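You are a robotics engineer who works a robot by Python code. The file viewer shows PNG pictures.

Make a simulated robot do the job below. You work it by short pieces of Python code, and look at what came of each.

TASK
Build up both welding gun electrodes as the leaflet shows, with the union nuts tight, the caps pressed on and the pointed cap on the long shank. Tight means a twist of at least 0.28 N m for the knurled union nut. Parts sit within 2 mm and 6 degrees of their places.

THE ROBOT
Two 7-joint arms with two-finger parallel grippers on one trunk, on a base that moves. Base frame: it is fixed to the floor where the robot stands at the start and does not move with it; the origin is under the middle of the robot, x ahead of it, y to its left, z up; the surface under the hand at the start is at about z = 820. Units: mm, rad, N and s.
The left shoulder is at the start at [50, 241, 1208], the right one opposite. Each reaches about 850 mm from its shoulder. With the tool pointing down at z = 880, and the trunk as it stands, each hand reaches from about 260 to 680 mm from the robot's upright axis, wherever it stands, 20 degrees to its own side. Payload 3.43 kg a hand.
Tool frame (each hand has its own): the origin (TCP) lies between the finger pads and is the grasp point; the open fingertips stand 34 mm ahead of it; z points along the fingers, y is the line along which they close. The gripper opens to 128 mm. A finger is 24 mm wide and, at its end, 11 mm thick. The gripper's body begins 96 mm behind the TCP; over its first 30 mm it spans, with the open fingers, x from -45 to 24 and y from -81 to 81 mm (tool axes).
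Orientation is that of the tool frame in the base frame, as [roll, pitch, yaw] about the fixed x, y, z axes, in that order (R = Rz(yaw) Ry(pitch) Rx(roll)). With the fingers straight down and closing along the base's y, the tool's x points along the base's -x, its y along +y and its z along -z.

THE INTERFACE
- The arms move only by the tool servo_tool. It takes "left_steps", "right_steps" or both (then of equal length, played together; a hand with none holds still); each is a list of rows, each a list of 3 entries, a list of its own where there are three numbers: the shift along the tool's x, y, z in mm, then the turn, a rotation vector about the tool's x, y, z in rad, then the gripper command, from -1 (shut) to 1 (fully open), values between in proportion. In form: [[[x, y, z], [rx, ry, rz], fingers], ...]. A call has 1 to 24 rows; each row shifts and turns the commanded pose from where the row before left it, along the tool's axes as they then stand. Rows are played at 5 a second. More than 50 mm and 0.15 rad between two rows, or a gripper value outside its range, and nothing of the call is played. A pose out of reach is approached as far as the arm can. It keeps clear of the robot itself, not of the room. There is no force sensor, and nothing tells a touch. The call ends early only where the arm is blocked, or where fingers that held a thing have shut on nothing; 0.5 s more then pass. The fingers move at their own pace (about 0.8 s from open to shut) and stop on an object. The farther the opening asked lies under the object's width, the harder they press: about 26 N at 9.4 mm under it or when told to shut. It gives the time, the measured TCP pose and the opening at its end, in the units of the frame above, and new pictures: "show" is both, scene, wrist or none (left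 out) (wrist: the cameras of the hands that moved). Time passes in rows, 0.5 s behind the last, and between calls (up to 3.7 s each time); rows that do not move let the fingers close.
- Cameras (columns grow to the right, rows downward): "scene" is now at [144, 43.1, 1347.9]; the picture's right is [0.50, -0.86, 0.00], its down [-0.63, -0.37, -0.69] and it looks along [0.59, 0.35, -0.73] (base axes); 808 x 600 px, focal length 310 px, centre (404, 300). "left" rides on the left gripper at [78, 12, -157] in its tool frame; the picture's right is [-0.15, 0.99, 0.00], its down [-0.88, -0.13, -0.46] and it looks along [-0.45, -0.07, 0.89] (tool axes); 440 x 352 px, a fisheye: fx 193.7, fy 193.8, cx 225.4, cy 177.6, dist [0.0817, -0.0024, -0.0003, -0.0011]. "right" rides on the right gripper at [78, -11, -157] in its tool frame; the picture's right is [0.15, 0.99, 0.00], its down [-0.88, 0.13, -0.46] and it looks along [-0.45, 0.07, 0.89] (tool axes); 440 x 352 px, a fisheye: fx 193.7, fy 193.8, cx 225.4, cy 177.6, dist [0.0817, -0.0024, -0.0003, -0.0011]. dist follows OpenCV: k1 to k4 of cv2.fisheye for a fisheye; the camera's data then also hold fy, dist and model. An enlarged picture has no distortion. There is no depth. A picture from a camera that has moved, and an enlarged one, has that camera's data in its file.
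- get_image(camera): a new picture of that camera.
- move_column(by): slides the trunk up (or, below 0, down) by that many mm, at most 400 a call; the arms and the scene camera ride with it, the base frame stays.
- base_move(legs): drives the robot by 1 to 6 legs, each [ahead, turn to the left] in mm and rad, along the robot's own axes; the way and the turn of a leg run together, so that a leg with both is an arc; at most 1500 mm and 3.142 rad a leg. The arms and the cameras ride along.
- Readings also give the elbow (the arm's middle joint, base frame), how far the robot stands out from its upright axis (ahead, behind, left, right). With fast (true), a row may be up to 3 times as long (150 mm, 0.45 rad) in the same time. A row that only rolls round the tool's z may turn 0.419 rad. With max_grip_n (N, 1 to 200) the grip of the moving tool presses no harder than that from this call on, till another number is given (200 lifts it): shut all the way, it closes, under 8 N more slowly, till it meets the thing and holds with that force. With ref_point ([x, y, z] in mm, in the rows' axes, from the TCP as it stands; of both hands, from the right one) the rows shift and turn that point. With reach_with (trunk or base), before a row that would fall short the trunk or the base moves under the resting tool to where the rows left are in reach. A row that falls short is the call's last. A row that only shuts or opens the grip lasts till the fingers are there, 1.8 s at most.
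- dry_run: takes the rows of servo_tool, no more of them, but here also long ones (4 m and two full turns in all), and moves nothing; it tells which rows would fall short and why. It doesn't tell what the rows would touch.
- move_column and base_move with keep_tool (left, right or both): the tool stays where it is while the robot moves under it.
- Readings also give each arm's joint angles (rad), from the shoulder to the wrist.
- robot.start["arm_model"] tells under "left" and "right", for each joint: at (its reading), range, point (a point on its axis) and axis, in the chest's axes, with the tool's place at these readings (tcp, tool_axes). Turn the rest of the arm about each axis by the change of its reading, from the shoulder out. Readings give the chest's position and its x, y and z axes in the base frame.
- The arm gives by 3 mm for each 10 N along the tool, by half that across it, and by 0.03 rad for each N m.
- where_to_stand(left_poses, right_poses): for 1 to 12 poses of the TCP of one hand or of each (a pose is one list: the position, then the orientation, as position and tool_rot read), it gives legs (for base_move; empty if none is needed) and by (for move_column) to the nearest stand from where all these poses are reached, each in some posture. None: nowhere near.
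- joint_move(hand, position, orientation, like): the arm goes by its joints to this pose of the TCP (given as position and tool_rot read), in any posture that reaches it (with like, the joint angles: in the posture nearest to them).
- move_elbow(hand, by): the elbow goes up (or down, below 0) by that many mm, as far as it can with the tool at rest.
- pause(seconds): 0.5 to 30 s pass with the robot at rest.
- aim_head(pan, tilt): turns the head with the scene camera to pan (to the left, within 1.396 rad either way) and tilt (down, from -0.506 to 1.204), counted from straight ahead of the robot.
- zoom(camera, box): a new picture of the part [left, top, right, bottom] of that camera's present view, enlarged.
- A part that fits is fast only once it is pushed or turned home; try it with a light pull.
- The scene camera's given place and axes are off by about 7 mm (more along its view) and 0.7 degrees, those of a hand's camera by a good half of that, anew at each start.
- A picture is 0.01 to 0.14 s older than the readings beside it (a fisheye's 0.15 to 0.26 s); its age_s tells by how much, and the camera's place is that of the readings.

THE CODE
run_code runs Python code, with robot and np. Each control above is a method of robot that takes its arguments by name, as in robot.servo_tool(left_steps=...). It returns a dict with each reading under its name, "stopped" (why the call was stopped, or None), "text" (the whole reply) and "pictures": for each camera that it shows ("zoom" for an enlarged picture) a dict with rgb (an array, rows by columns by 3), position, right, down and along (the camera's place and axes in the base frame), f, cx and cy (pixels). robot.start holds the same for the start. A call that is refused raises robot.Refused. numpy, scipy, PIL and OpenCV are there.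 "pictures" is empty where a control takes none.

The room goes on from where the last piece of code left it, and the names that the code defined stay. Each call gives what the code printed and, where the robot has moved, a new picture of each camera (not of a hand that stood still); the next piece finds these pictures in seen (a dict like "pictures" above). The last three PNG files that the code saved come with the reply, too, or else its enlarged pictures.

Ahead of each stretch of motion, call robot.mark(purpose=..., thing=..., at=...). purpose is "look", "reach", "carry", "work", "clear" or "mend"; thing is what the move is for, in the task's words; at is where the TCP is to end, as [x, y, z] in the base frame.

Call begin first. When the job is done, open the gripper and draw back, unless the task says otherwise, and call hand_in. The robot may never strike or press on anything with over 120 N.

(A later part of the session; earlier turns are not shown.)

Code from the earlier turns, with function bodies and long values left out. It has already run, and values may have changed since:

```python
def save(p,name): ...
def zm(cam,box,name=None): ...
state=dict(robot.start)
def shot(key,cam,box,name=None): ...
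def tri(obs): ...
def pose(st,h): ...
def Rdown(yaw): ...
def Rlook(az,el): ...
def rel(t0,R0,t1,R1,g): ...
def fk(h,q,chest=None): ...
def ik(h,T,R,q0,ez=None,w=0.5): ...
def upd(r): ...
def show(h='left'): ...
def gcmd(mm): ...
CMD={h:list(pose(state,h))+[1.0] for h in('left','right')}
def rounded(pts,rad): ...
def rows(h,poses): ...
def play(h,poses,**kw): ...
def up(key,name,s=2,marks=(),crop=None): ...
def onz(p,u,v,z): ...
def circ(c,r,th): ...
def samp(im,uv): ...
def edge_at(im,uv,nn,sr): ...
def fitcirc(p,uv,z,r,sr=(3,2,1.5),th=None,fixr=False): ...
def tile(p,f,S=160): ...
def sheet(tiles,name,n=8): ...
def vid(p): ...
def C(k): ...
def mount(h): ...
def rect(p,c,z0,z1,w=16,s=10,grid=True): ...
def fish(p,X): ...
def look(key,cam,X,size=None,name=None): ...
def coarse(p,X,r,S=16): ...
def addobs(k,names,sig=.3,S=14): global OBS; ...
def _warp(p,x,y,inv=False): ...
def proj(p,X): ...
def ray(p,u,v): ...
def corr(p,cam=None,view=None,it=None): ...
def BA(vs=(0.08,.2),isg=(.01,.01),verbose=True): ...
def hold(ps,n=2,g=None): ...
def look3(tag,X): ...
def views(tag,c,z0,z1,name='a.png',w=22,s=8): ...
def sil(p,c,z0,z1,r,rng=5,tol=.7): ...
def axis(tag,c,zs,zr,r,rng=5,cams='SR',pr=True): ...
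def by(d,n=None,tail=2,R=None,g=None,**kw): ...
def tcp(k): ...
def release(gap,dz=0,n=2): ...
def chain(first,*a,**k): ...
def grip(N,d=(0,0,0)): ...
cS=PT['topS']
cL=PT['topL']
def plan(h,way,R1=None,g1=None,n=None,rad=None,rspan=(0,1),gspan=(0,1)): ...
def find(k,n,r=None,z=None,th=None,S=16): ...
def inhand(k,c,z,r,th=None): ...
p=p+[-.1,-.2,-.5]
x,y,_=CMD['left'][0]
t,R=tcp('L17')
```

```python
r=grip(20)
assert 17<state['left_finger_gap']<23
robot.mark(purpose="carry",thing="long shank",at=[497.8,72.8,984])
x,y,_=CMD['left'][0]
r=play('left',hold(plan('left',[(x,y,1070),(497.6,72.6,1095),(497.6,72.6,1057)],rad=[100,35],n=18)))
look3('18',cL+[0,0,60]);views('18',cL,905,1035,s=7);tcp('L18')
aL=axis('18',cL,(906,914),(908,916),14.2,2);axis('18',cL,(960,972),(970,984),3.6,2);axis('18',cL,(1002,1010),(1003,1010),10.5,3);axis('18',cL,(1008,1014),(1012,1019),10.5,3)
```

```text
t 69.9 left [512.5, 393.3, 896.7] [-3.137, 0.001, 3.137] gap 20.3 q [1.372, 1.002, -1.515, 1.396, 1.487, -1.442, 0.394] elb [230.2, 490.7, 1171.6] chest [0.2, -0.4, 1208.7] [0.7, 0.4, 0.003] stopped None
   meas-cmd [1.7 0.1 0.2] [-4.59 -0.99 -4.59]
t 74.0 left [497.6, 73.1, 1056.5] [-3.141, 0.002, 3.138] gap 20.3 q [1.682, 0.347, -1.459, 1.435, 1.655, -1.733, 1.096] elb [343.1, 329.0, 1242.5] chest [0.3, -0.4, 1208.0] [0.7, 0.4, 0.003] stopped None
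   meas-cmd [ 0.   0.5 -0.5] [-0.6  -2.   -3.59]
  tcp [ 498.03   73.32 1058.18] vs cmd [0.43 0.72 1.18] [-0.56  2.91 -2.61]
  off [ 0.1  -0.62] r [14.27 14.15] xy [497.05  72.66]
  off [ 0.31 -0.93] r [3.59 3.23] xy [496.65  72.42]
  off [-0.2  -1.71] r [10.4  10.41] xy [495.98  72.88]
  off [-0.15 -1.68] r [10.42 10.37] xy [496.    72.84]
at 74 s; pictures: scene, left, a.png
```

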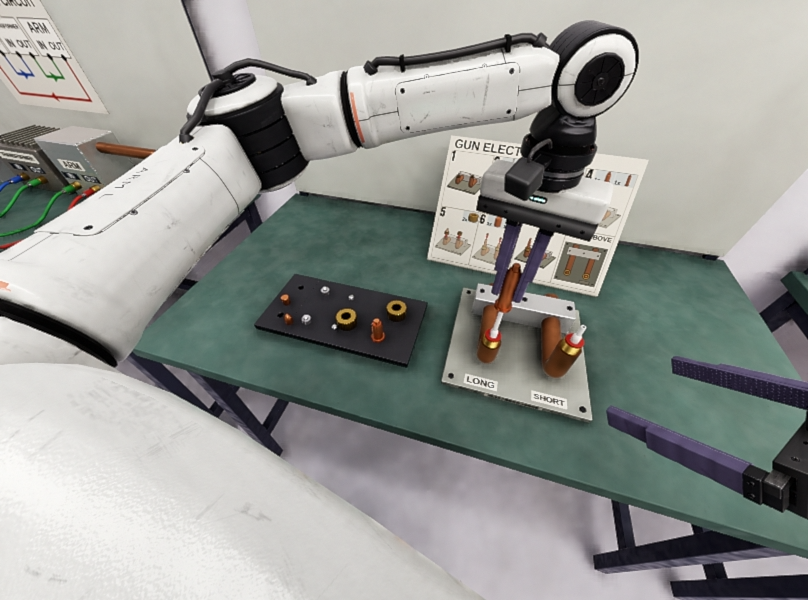

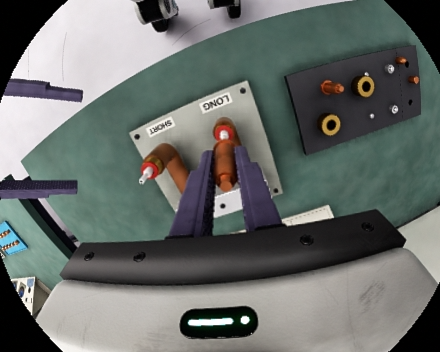

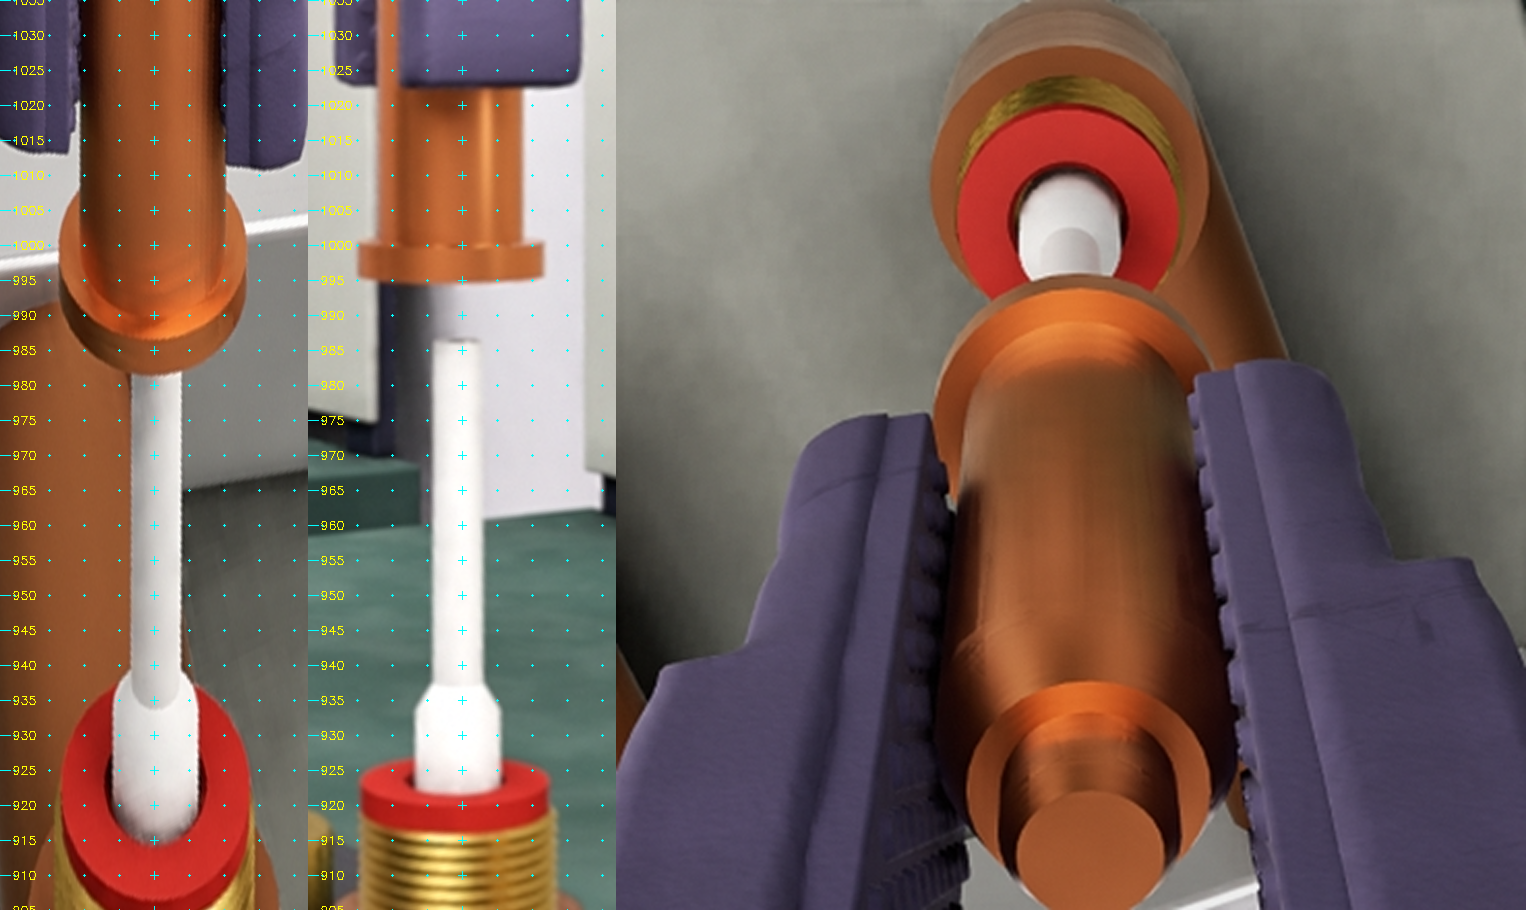

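```python
r=by([.5,-.3,-55],8)
look3('19',cL+[0,0,30]);tcp('L19')
aL=axis('19',cL,(906,914),(908,916),14.2,2);t1=axis('19',cL,(955,962),(949,960),10.45,3)
d=aL-t1;print(d)
if np.linalg.norm(d)<1.2:
    robot.mark(purpose="work",thing="long shank",at=[498,72.5,982.5])
    r=by([*d,-19.5],6)
    look3('20',cL+[0,0,30]);tcp('L20');views('20',cL,895,995)
    aL=axis('20',cL,(906,914),(908,916),14.2,2);t1=axis('20',cL,(938,945),(932,942),10.45,3)
else: views('19',cL,895,995)
```

```text
t 76.1 left [499.9, 73.4, 1001.8] [-3.141, 0.002, 3.138] gap 20.3 q [1.587, 0.36, -1.497, 1.466, 1.578, -1.651, 1.103] elb [345.2, 331.0, 1214.2] chest [0.3, -0.4, 1208.0] [0.7, 0.4, 0.003] stopped None
   meas-cmd [ 1.8  1.1 -0.2] [-0.6  -2.   -3.59]
  tcp [ 498.34   72.41 1003.35] vs cmd [0.24 0.11 1.35] [-1.58 -0.43 -3.19]
  off [ 0.33 -0.59] r [14.06 14.16] xy [497.    72.42]
  off [ 0.01 -0.68] r [10.42 10.46] xy [497.02  72.74]
[-0.02 -0.32]
t 77.8 left [498.4, 73.1, 986.6] [-3.141, 0.002, 3.138] gap 20.3 q [1.557, 0.36, -1.51, 1.466, 1.552, -1.625, 1.103] elb [346.5, 333.2, 1205.4] chest [-0.0, -0.4, 1208.1] [0.7, 0.4, 0.003] stopped None
   meas-cmd [0.32 1.12 4.1 ] [-0.6  -2.   -3.59]
  tcp [499.5   73.14 984.62] vs cmd [1.42 1.16 2.12] [ 0.24  1.1  -4.  ]
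  off [ 0.3  -0.46] r [14.18 14.17] xy [497.16  72.47]
  off [ 0.2  -0.32] r [10.39 10.44] xy [497.35  72.58]
at 78 s; pictures: scene, left, a.png
```

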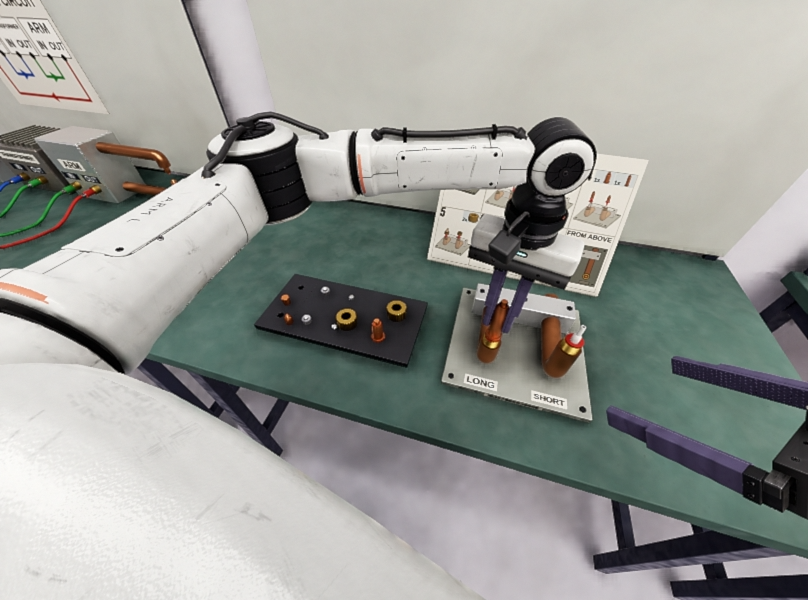

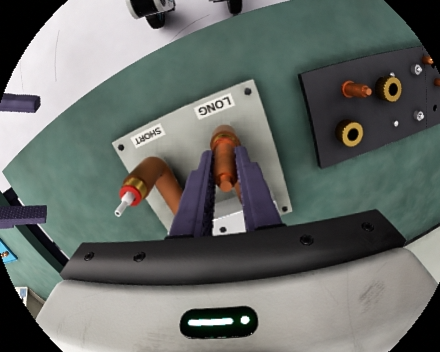

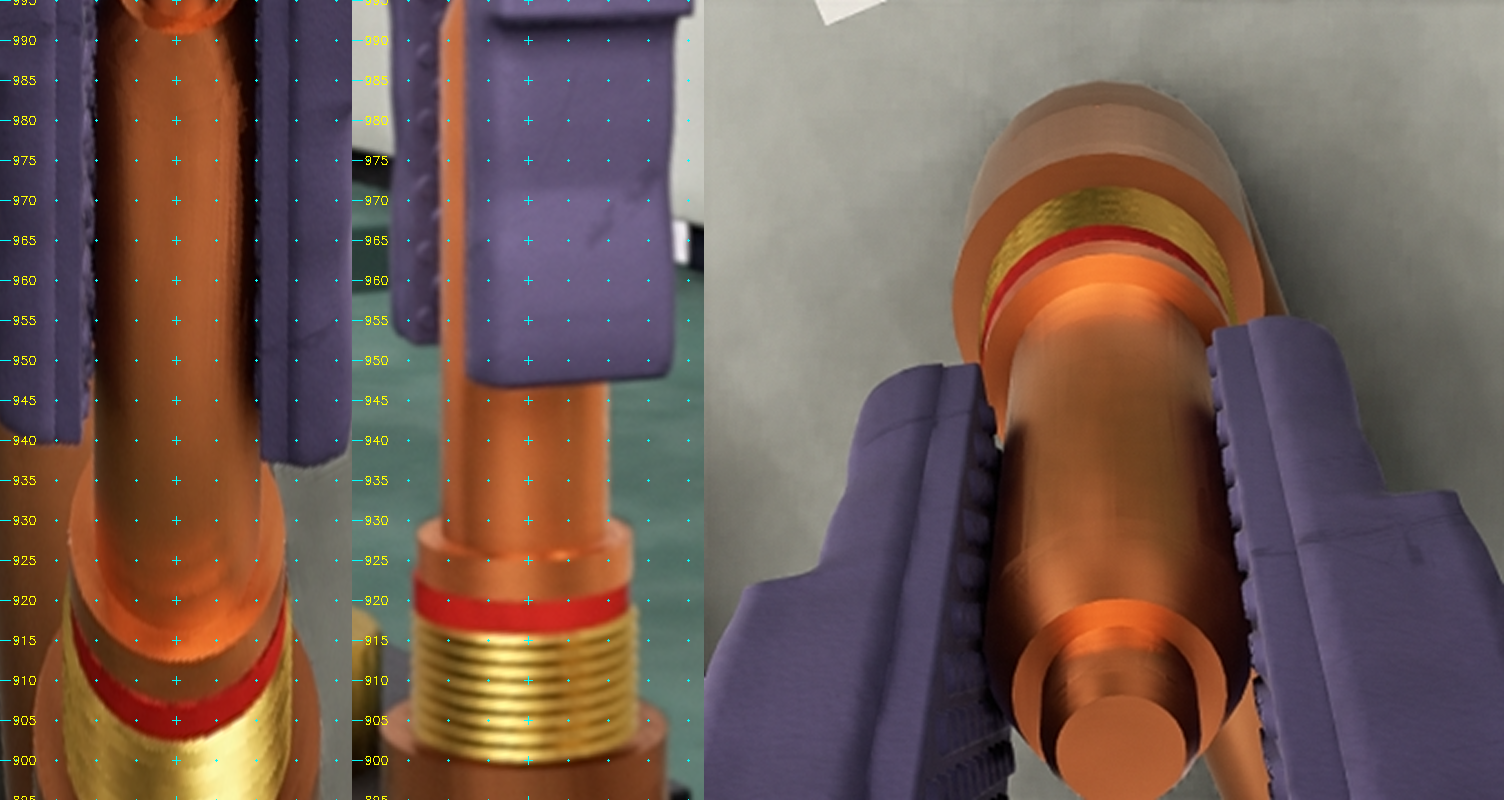

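```python
robot.mark(purpose="clear",thing="long shank",at=[498,72,984.5])
r=play('left',release(37,2))
robot.mark(purpose="reach",thing="short shank",at=[448.2,281.2,886])
x,y,_=CMD['left'][0]
r=play('left',hold(plan('left',[(x,y,1095),(448.2,281.2,1005),(448.2,281.2,886)],rad=[40,55],n=18)))
shot('L21','left',[188,118,261,191]);t,R=tcp('L21');look('S21','scene',cL+[0,0,45]);look('R21','right',cL+[0,0,45]);views('21',cL,905,1020,s=7)
find('L21','shankS');axis('21',cL,(906,914),(908,916),14.2,2);axis('21',cL,(938,948),(932,945),10.45,3);axis('21',cL,(975,985),(975,988),10.45,3)
```

```text
t 78.8 left [498.3, 73.0, 986.5] [-3.141, 0.002, 3.138] gap 37.3 q [1.557, 0.36, -1.51, 1.468, 1.552, -1.625, 1.103] elb [346.5, 333.2, 1205.4] chest [0.2, -0.4, 1208.0] [0.7, 0.4, 0.003] stopped None
   meas-cmd [0.22 1.02 2.  ] [-0.6  -2.   -3.59]
t 82.9 left [450.3, 282.4, 886.5] [-3.141, 0.002, 3.138] gap 37.3 q [1.367, 0.981, -1.581, 1.798, 1.419, -1.422, 0.826] elb [234.6, 484.7, 1168.7] chest [0.2, -0.4, 1208.6] [0.7, 0.4, 0.003] stopped None
   meas-cmd [2.1 1.2 0.5] [-0.6  -2.   -3.59]
  tcp [448.48 282.67 887.03] vs cmd [0.28 1.47 1.03] [-0.3   0.73 -1.  ]
   shankS [447.13 282.13 889.48] 4.64 0.05
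  off [ 0.12 -0.38] r [14.24 13.93] xy [497.31  72.65]
  off [ 0.11 -0.42] r [10.33 10.45] xy [497.26  72.66]
  off [ 0.21 -1.21] r [10.44 10.93] xy [496.38  72.5 ]
at 83 s; pictures: scene, left, a.png
```

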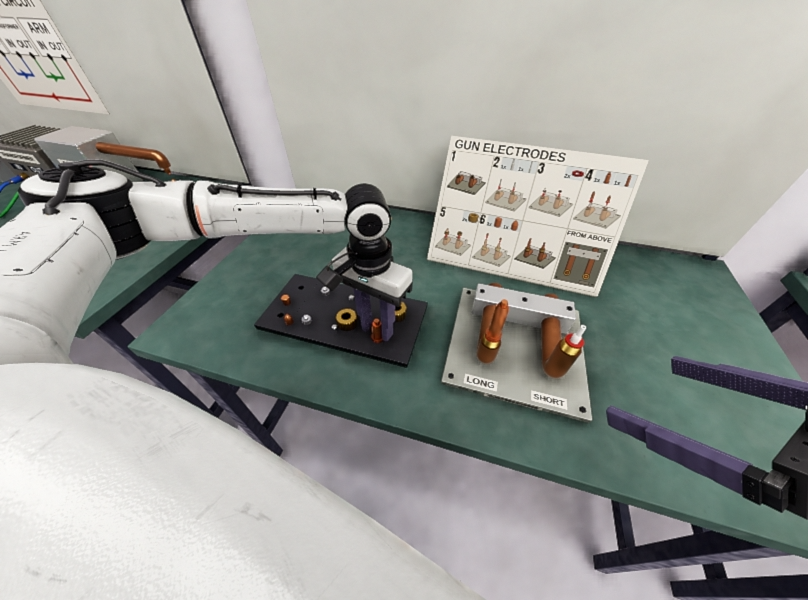

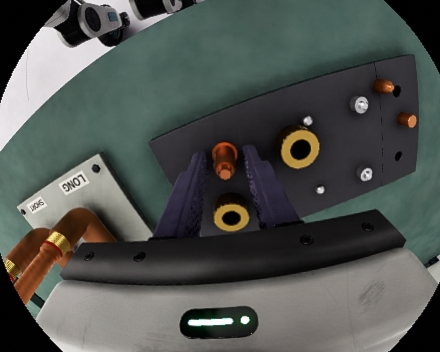

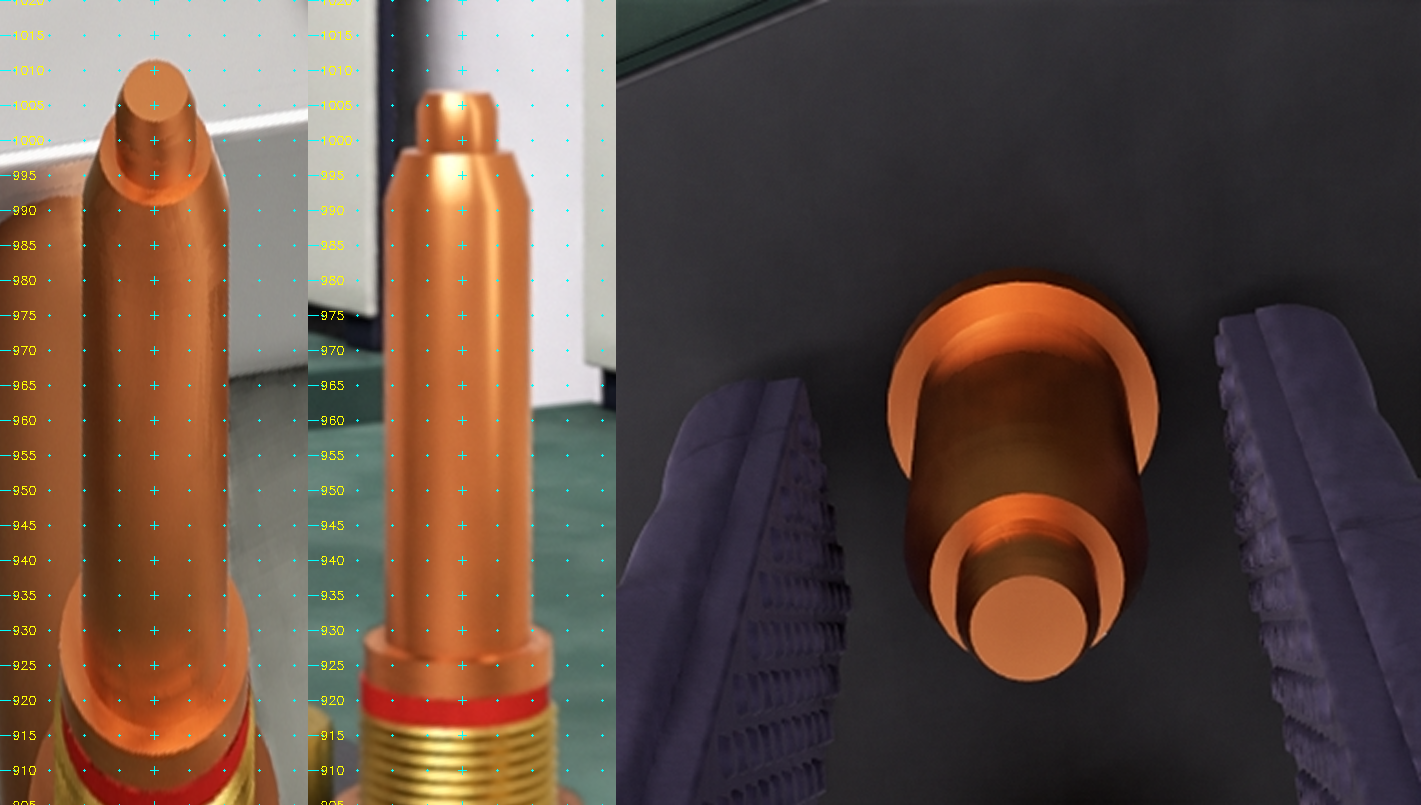

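```python
r=grip(20,(-.8,-.3,0))
assert 17<state['left_finger_gap']<23
robot.mark(purpose="carry",thing="short shank",at=[525,-44.3,1004])
x,y,_=CMD['left'][0]
r=play('left',hold(plan('left',[(x,y,1065),(525.3,-44.4,1090),(525.3,-44.4,1046)],rad=[100,35],n=19)))
look3('22',cS+[0,0,40]);views('22',cS,925,1035,s=7);tcp('L22')
aS=axis('22',cS,(936,944),(938,946),14.2,2);t1=axis('22',cS,(995,999),(996,999.5),13.4,3);t2=axis('22',cS,(1001,1008),(1003,1009),10.45,3)
```

```text
t 84.5 left [448.3, 281.5, 886.7] [-3.141, 0.002, 3.138] gap 20.4 q [1.367, 0.981, -1.58, 1.803, 1.417, -1.422, 0.829] elb [234.7, 489.4, 1168.8] chest [0.2, -0.4, 1208.6] [0.7, 0.4, 0.003] stopped None
   meas-cmd [0.9 0.6 0.7] [-0.6  -2.   -3.59]
t 88.8 left [525.6, -43.5, 1046.7] [-3.141, 0.002, 3.138] gap 20.4 q [1.688, -0.066, -1.494, 0.956, 1.627, -1.693, 1.028] elb [355.5, 202.8, 1245.8] chest [0.3, -0.5, 1208.7] [0.7, 0.4, 0.003] stopped None
   meas-cmd [0.3 0.9 0.7] [-0.6  -2.   -3.59]
  tcp [ 525.55  -44.53 1046.  ] vs cmd [ 0.25 -0.13 -0.  ] [-0.48  2.7  -3.45]
  off [ 0.13 -0.51] r [14.2  14.02] xy [524.35 -44.1 ]
  off [ 0.48 -0.67] r [13.23 13.26] xy [524.   -44.38]
  off [ 2.99 -0.63] r [10.52 10.3 ] xy [522.68 -46.64]
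at 89 s; pictures: scene, left, a.png
```

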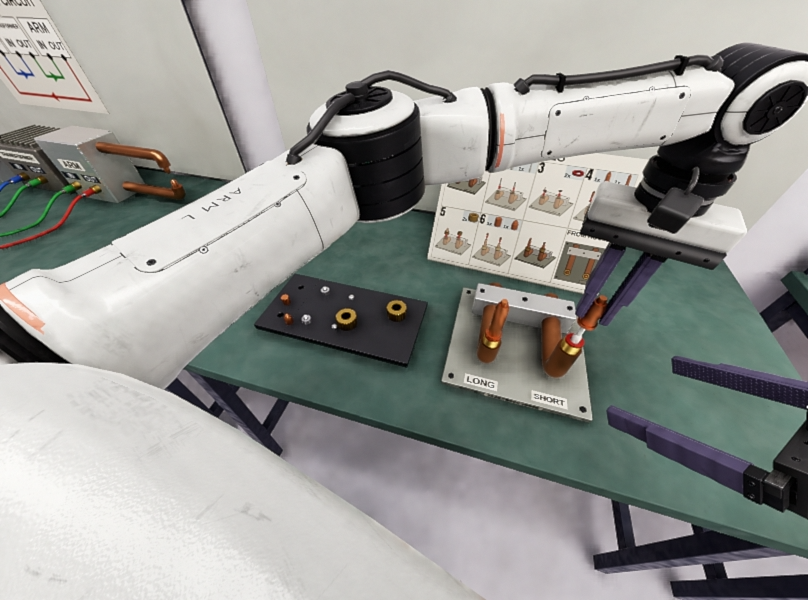

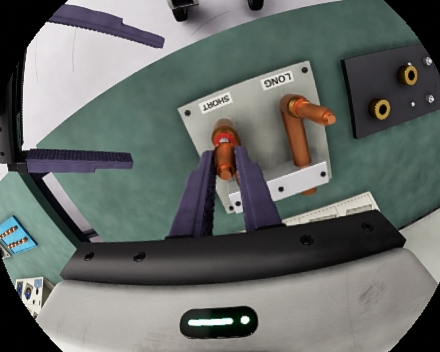

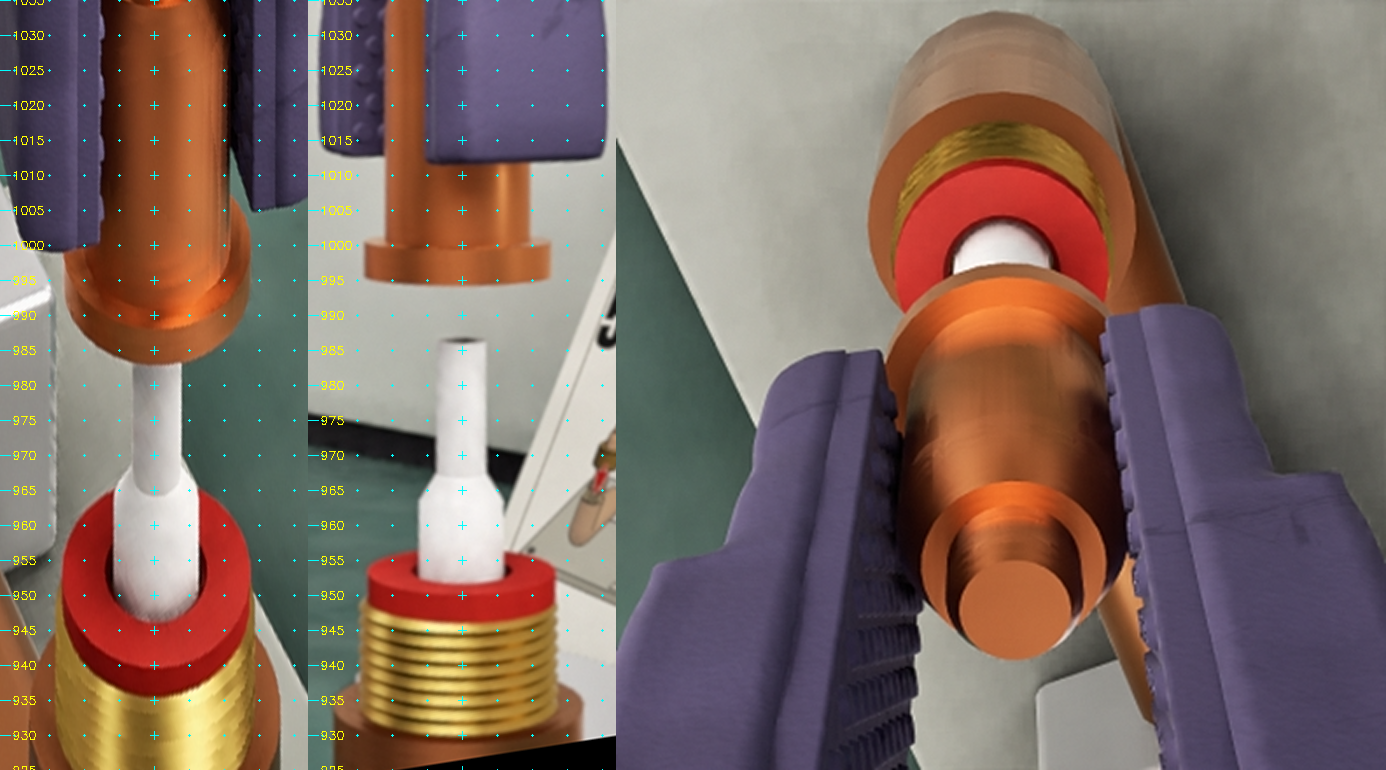

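```python
r=by([.1,.1,-43.7],9)
look3('23',cS+[0,0,30]);tcp('L23');views('23',cS,925,1025)
aS=axis('23',cS,(936,944),(938,946),14.2,2);t1=axis('23',cS,(954,957),(954,957.5),13.3,2)
```

```text
t 91.1 left [526.7, -42.8, 1005.3] [-3.141, 0.003, 3.138] gap 20.4 q [1.611, -0.052, -1.518, 0.988, 1.578, -1.634, 1.038] elb [357.6, 203.2, 1222.6] chest [-0.1, -0.4, 1208.7] [0.7, 0.4, 0.003] stopped None
   meas-cmd [1.3 1.5 3. ] [-0.6  -3.   -3.59]
  tcp [ 525.22  -44.24 1005.15] vs cmd [-0.18  0.06  2.85] [-2.06  2.28 -2.98]
  off [-0.02 -0.59] r [14.28 14.01] xy [524.35 -43.94]
  off [-0.42 -0.38] r [13.35 13.26] xy [524.79 -43.63]
at 91 s; pictures: scene, left, a.png
```

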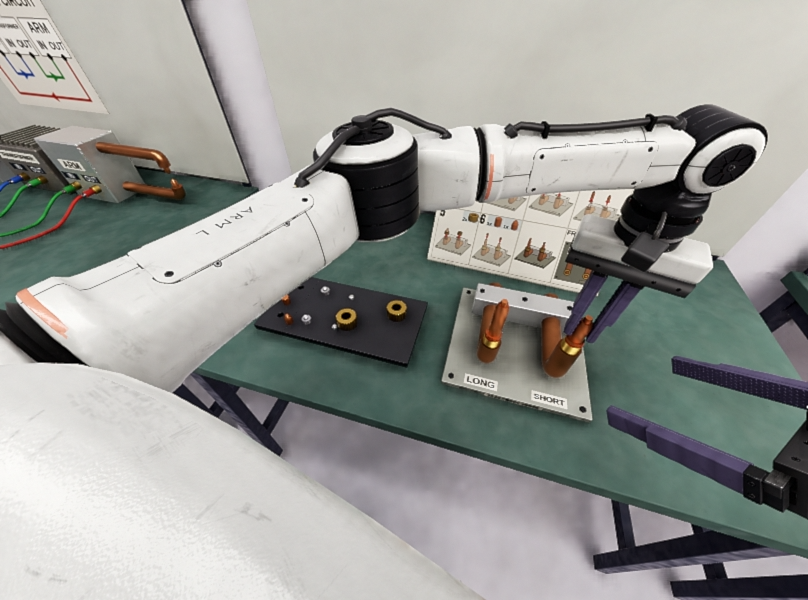

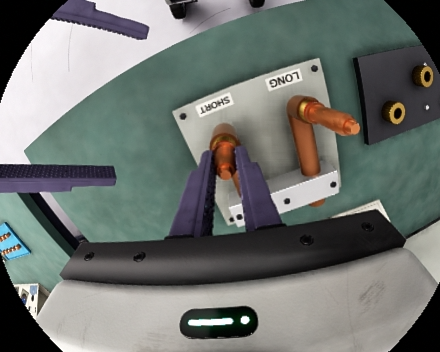

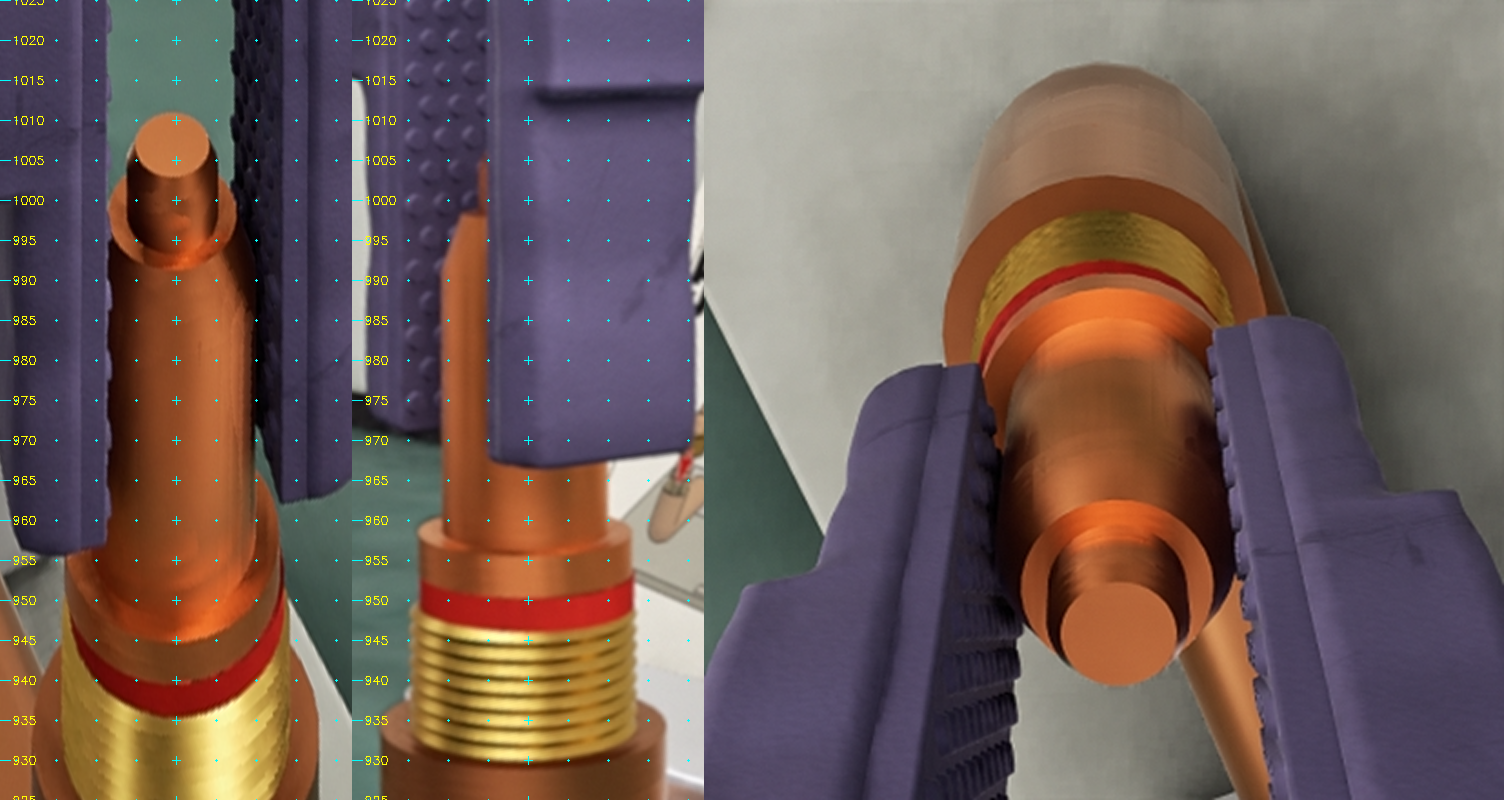

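```python
robot.mark(purpose="clear",thing="short shank",at=[525.1,-44.6,1004.5])
p,R,g=CMD['left']
r=play('left',[(p+[-.3,-.3,1.2],R,gcmd(37)),(p+[-.3,-.3,2.4],R,gcmd(37))])
robot.mark(purpose="reach",thing="first union nut",at=[518.6,278.4,877])
x,y,_=CMD['left'][0];Y0=1.78
ps=hold(plan('left',[(x,y,1110),(518.6,278.4,1010),(518.6,278.4,877)],Rdown(Y0),gcmd(58),rad=[50,70],n=22,rspan=(.06,.9),gspan=(.1,.5)))
print(max(np.linalg.norm(q[1]) for q in rows('left',ps)))
d=robot.dry_run(left_steps=rows('left',ps))['text'];print(d)
assert 'every row' in d
r=play('left',ps)
shot('L24','left',[188,118,261,191]);t,R=tcp('L24');look('S24','scene',cS+[0,0,30]);look('R24','right',cS+[0,0,30]);views('24',cS,925,1025)
X=find('L24','nut2');print(R.T@(X-t));axis('24',cS,(936,944),(938,946),14.2,2);axis('24',cS,(970,985),(965,985),10.4,2)
```

```text
t 92.1 left [525.7, -43.6, 1006.4] [-3.141, 0.003, 3.138] gap 37.5 q [1.613, -0.052, -1.517, 0.991, 1.578, -1.637, 1.04] elb [359.5, 204.2, 1221.9] chest [0.2, -0.4, 1208.7] [0.7, 0.4, 0.003] stopped None
   meas-cmd [0.6 1.  1.7] [-0.6  -3.   -3.59]
0.12302929177818847
every row is in reach
t 97.0 left [520.7, 279.2, 877.4] [3.141, 0.0, -1.366] gap 58.2 q [1.388, 0.796, -1.595, 1.461, 1.461, -1.403, 2.45] elb [278.7, 446.4, 1168.5] chest [-1.0, 0.2, 1209.4] [0.7, 0.4, 0.003] stopped None
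   meas-cmd [2.1 0.8 0.4] [-0.12  0.58 -4.41]
  tcp [518.32 275.21 878.08] vs cmd [-0.28 -3.19  1.08] [-2.84  1.3  -4.1 ]
   nut2 [519.12 280.51 861.02] 10.9 0.61
[-5.07 -1.89 17.05]
  off [-0.05 -0.61] r [14.27 13.97] xy [524.34 -43.92]
  off [-0.54 -0.46] r [10.12 10.31] xy [524.76 -43.51]
at 97 s; pictures: scene, left, a.png
```

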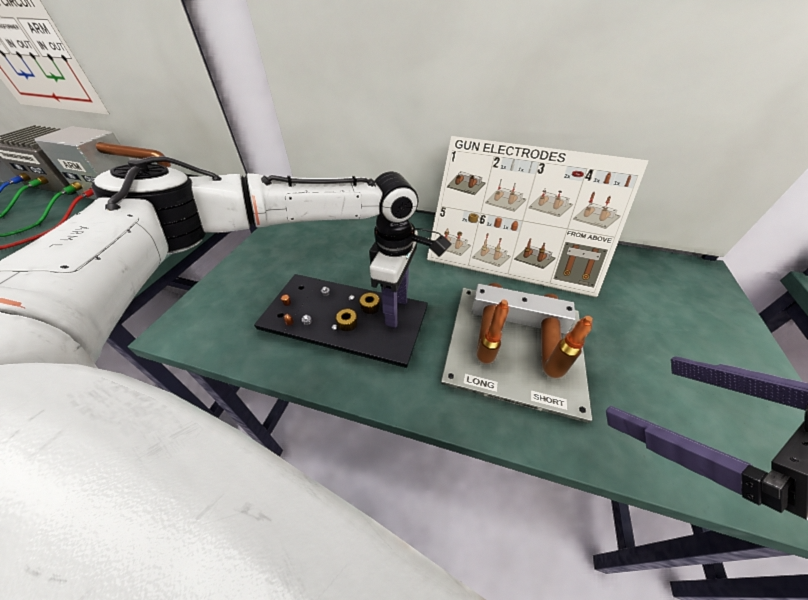

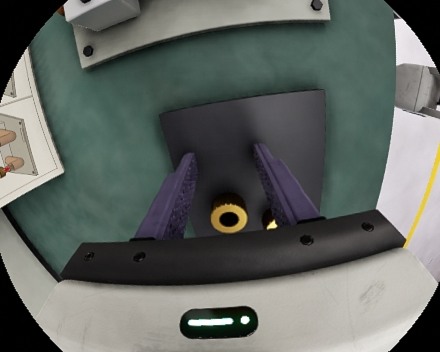

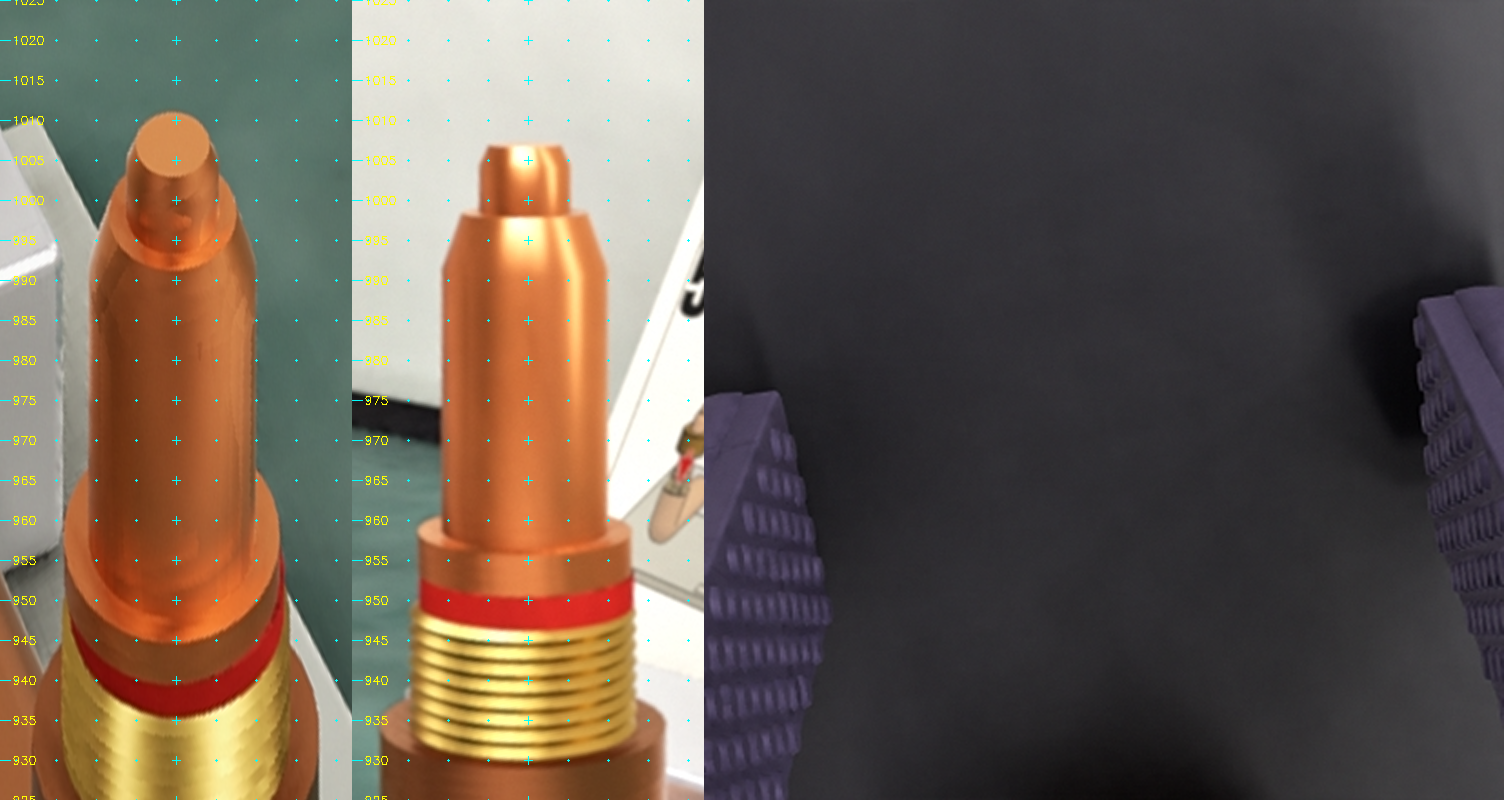

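```python
shot('L24n','left',[192,175,265,248]);shot('S24n','scene',[290,260,425,360],'b.png');up('L24n','a.png')
p=C('L24n');X=onz(p,225,265,861);print(X)
X=find('L24n',X,10.85,S=25);Xs=find('S24n',X,10.85,S=25);find('S24n','nut1');find('S24n','pin');find('S24n','pin1')
print(R.T@(X-t))
```

```text
[510.36 339.13 861.  ]
   [510.36 339.13 861.  ] [510.72 338.29 861.  ] 10.95 0.02
   [510.72 338.29 861.  ] [510.78 342.56 861.  ] 10.78 0.05
   nut1 [446.67 357.74 861.07] 10.79 0.05
   pin [423.44 373.69 844.32] 3.09 0.07
   pin1 [496.53 457.19 853.4 ] 3.12 0.07
[-63.34  -5.44  16.92]
at 97 s; pictures: b.png, a.png
```

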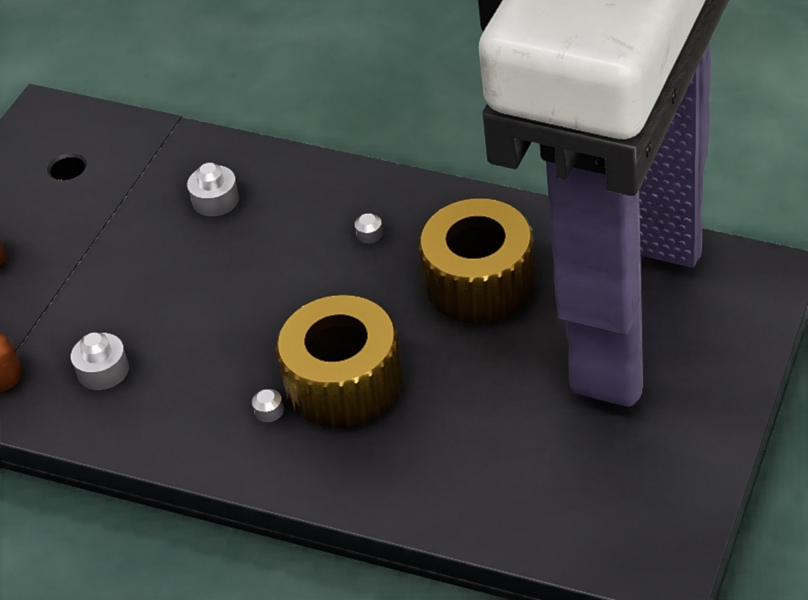

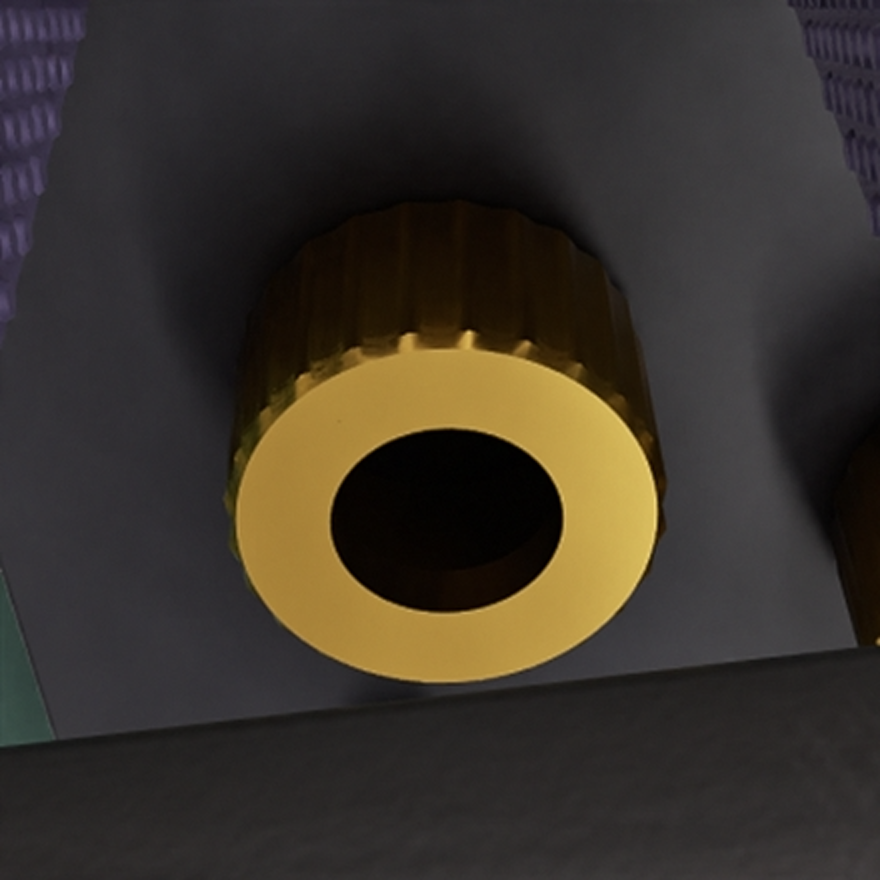

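```python
robot.mark(purpose="mend",thing="first union nut",at=[510.7,341.7,877])
T=np.array([510.7,341.7,877]);a=1.86
r=play('left',hold(plan('left',[T-32*np.array([np.cos(a),np.sin(a),0]),T],Rdown(a),gcmd(54),rad=[20],n=9,rspan=(0,.5),gspan=(.3,.7))))
shot('L25','left',[188,126,261,199]);t,R=tcp('L25');up('L25','a.png')
X=find('L25',[t[0],t[1],861],10.85,S=25);print(R.T@(X-t))
```

```text
t 99.3 left [513.6, 342.6, 878.3] [3.138, -0.002, -1.278] gap 54.4 q [1.367, 0.922, -1.569, 1.449, 1.47, -1.398, 2.396] elb [252.1, 476.6, 1169.8] chest [-1.0, 0.2, 1209.4] [0.7, 0.4, 0.003] stopped None
   meas-cmd [2.9 0.9 1.3] [-2.95  2.87  3.59]
  tcp [512.44 338.23 878.27] vs cmd [ 1.74 -3.47  1.27] [-3.3   1.72  2.42]
   [np.float64(512.444685512), np.float64(338.228571768), 861] [511.94 338.25 861.  ] 10.98 0.03
[-0.21  0.43 17.27]
at 99 s; pictures: scene, left, a.png
```

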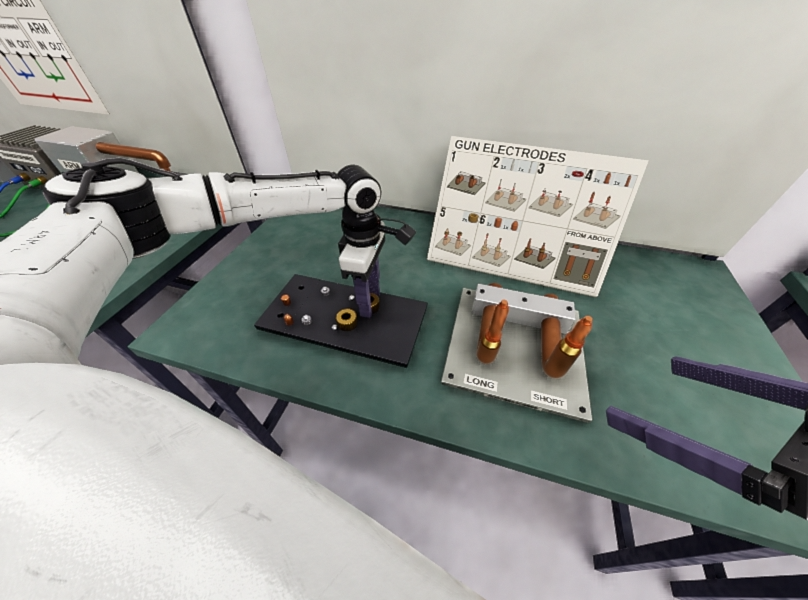

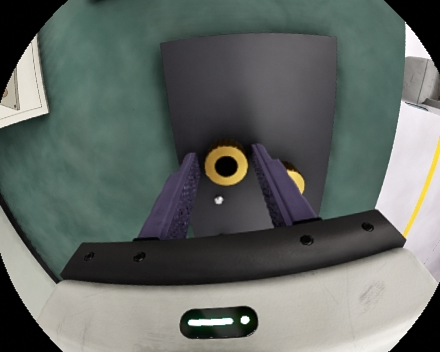

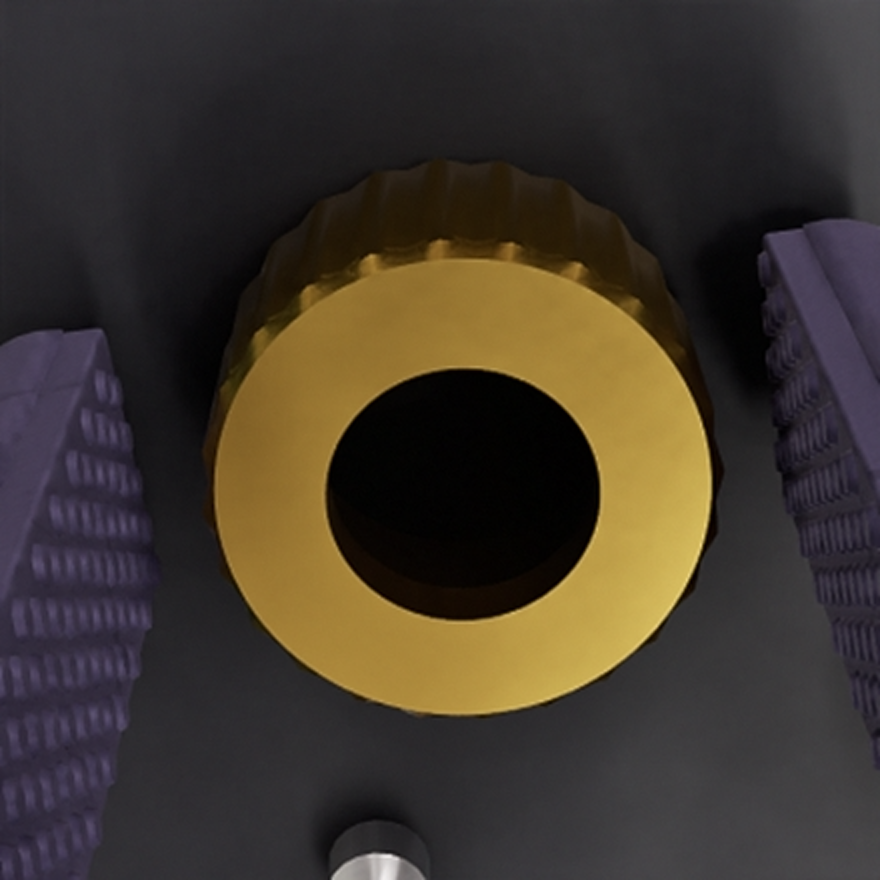

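```python
robot.mark(purpose="reach",thing="first union nut",at=[510.7,341.7,877])
p,R,g=CMD['left'];r=play('left',[(p,R,gcmd(44)),(p,R,-1)],max_grip_n=200)
assert 37<state['left_finger_gap']<44
robot.mark(purpose="carry",thing="first union nut",at=[497.5,72.6,952])
x,y,_=CMD['left'][0]
r=play('left',hold(plan('left',[(x,y,1070),(497.3,72.4,1092),(497.3,72.4,1056)],Rdown(1.74),rad=[100,35],n=18,rspan=(.15,.6))))
look3('26',cL+[0,0,65]);views('26',cL,905,1050,s=6,w=28);t,R=tcp('L26')
aL=axis('26',cL,(906,914),(908,916),14.2,2);axis('26',cL,(965,980),(955,968),10.4,2);axis('26',cL,(965,980),(980,990),10.4,2);axis('26',cL,(1018,1034),(1016,1021),20.7,3)
X=find('L26',[t[0],t[1],t[2]-17.3],10.9,S=25);print(R.T@(X-t))
```

```text
t 100.8 left [513.6, 342.5, 878.3] [3.14, -0.002, -1.278] gap 41.2 q [1.367, 0.923, -1.569, 1.45, 1.47, -1.396, 2.398] elb [252.1, 476.6, 1169.8] chest [-1.0, 0.2, 1209.4] [0.7, 0.4, 0.003] stopped None
   meas-cmd [2.9 0.8 1.3] [-2.37  0.95  3.59]
t 104.9 left [499.3, 72.6, 1056.9] [3.138, -0.002, -1.401] gap 41.2 q [1.7, 0.347, -1.489, 1.428, 1.679, -1.712, 2.834] elb [346.4, 328.2, 1249.8] chest [-0.9, 0.3, 1209.0] [0.7, 0.4, 0.003] stopped None
   meas-cmd [2.  0.2 0.9] [-2.58  3.2   0.59]
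  tcp [ 497.88   69.58 1057.24] vs cmd [ 0.58 -2.82  1.24] [-2.24  4.46  1.63]
  off [ 0.09 -0.72] r [14.23 14.15] xy [496.95  72.66]
  off [ 0.13 -0.71] r [10.43 10.56] xy [496.95  72.62]
  off [ 0.13 -1.28] r [10.43 10.86] xy [496.33  72.57]
  off [-0.3  -0.79] r [20.88 20.72] xy [497.02  73.06]
   [np.float64(497.875616261), np.float64(69.57762401000001), np.float64(1039.939983463)] [ 498.     69.8  1039.94] 11.02 0.06
[-0.23 -0.24 17.3 ]
at 105 s; pictures: scene, left, a.png
```

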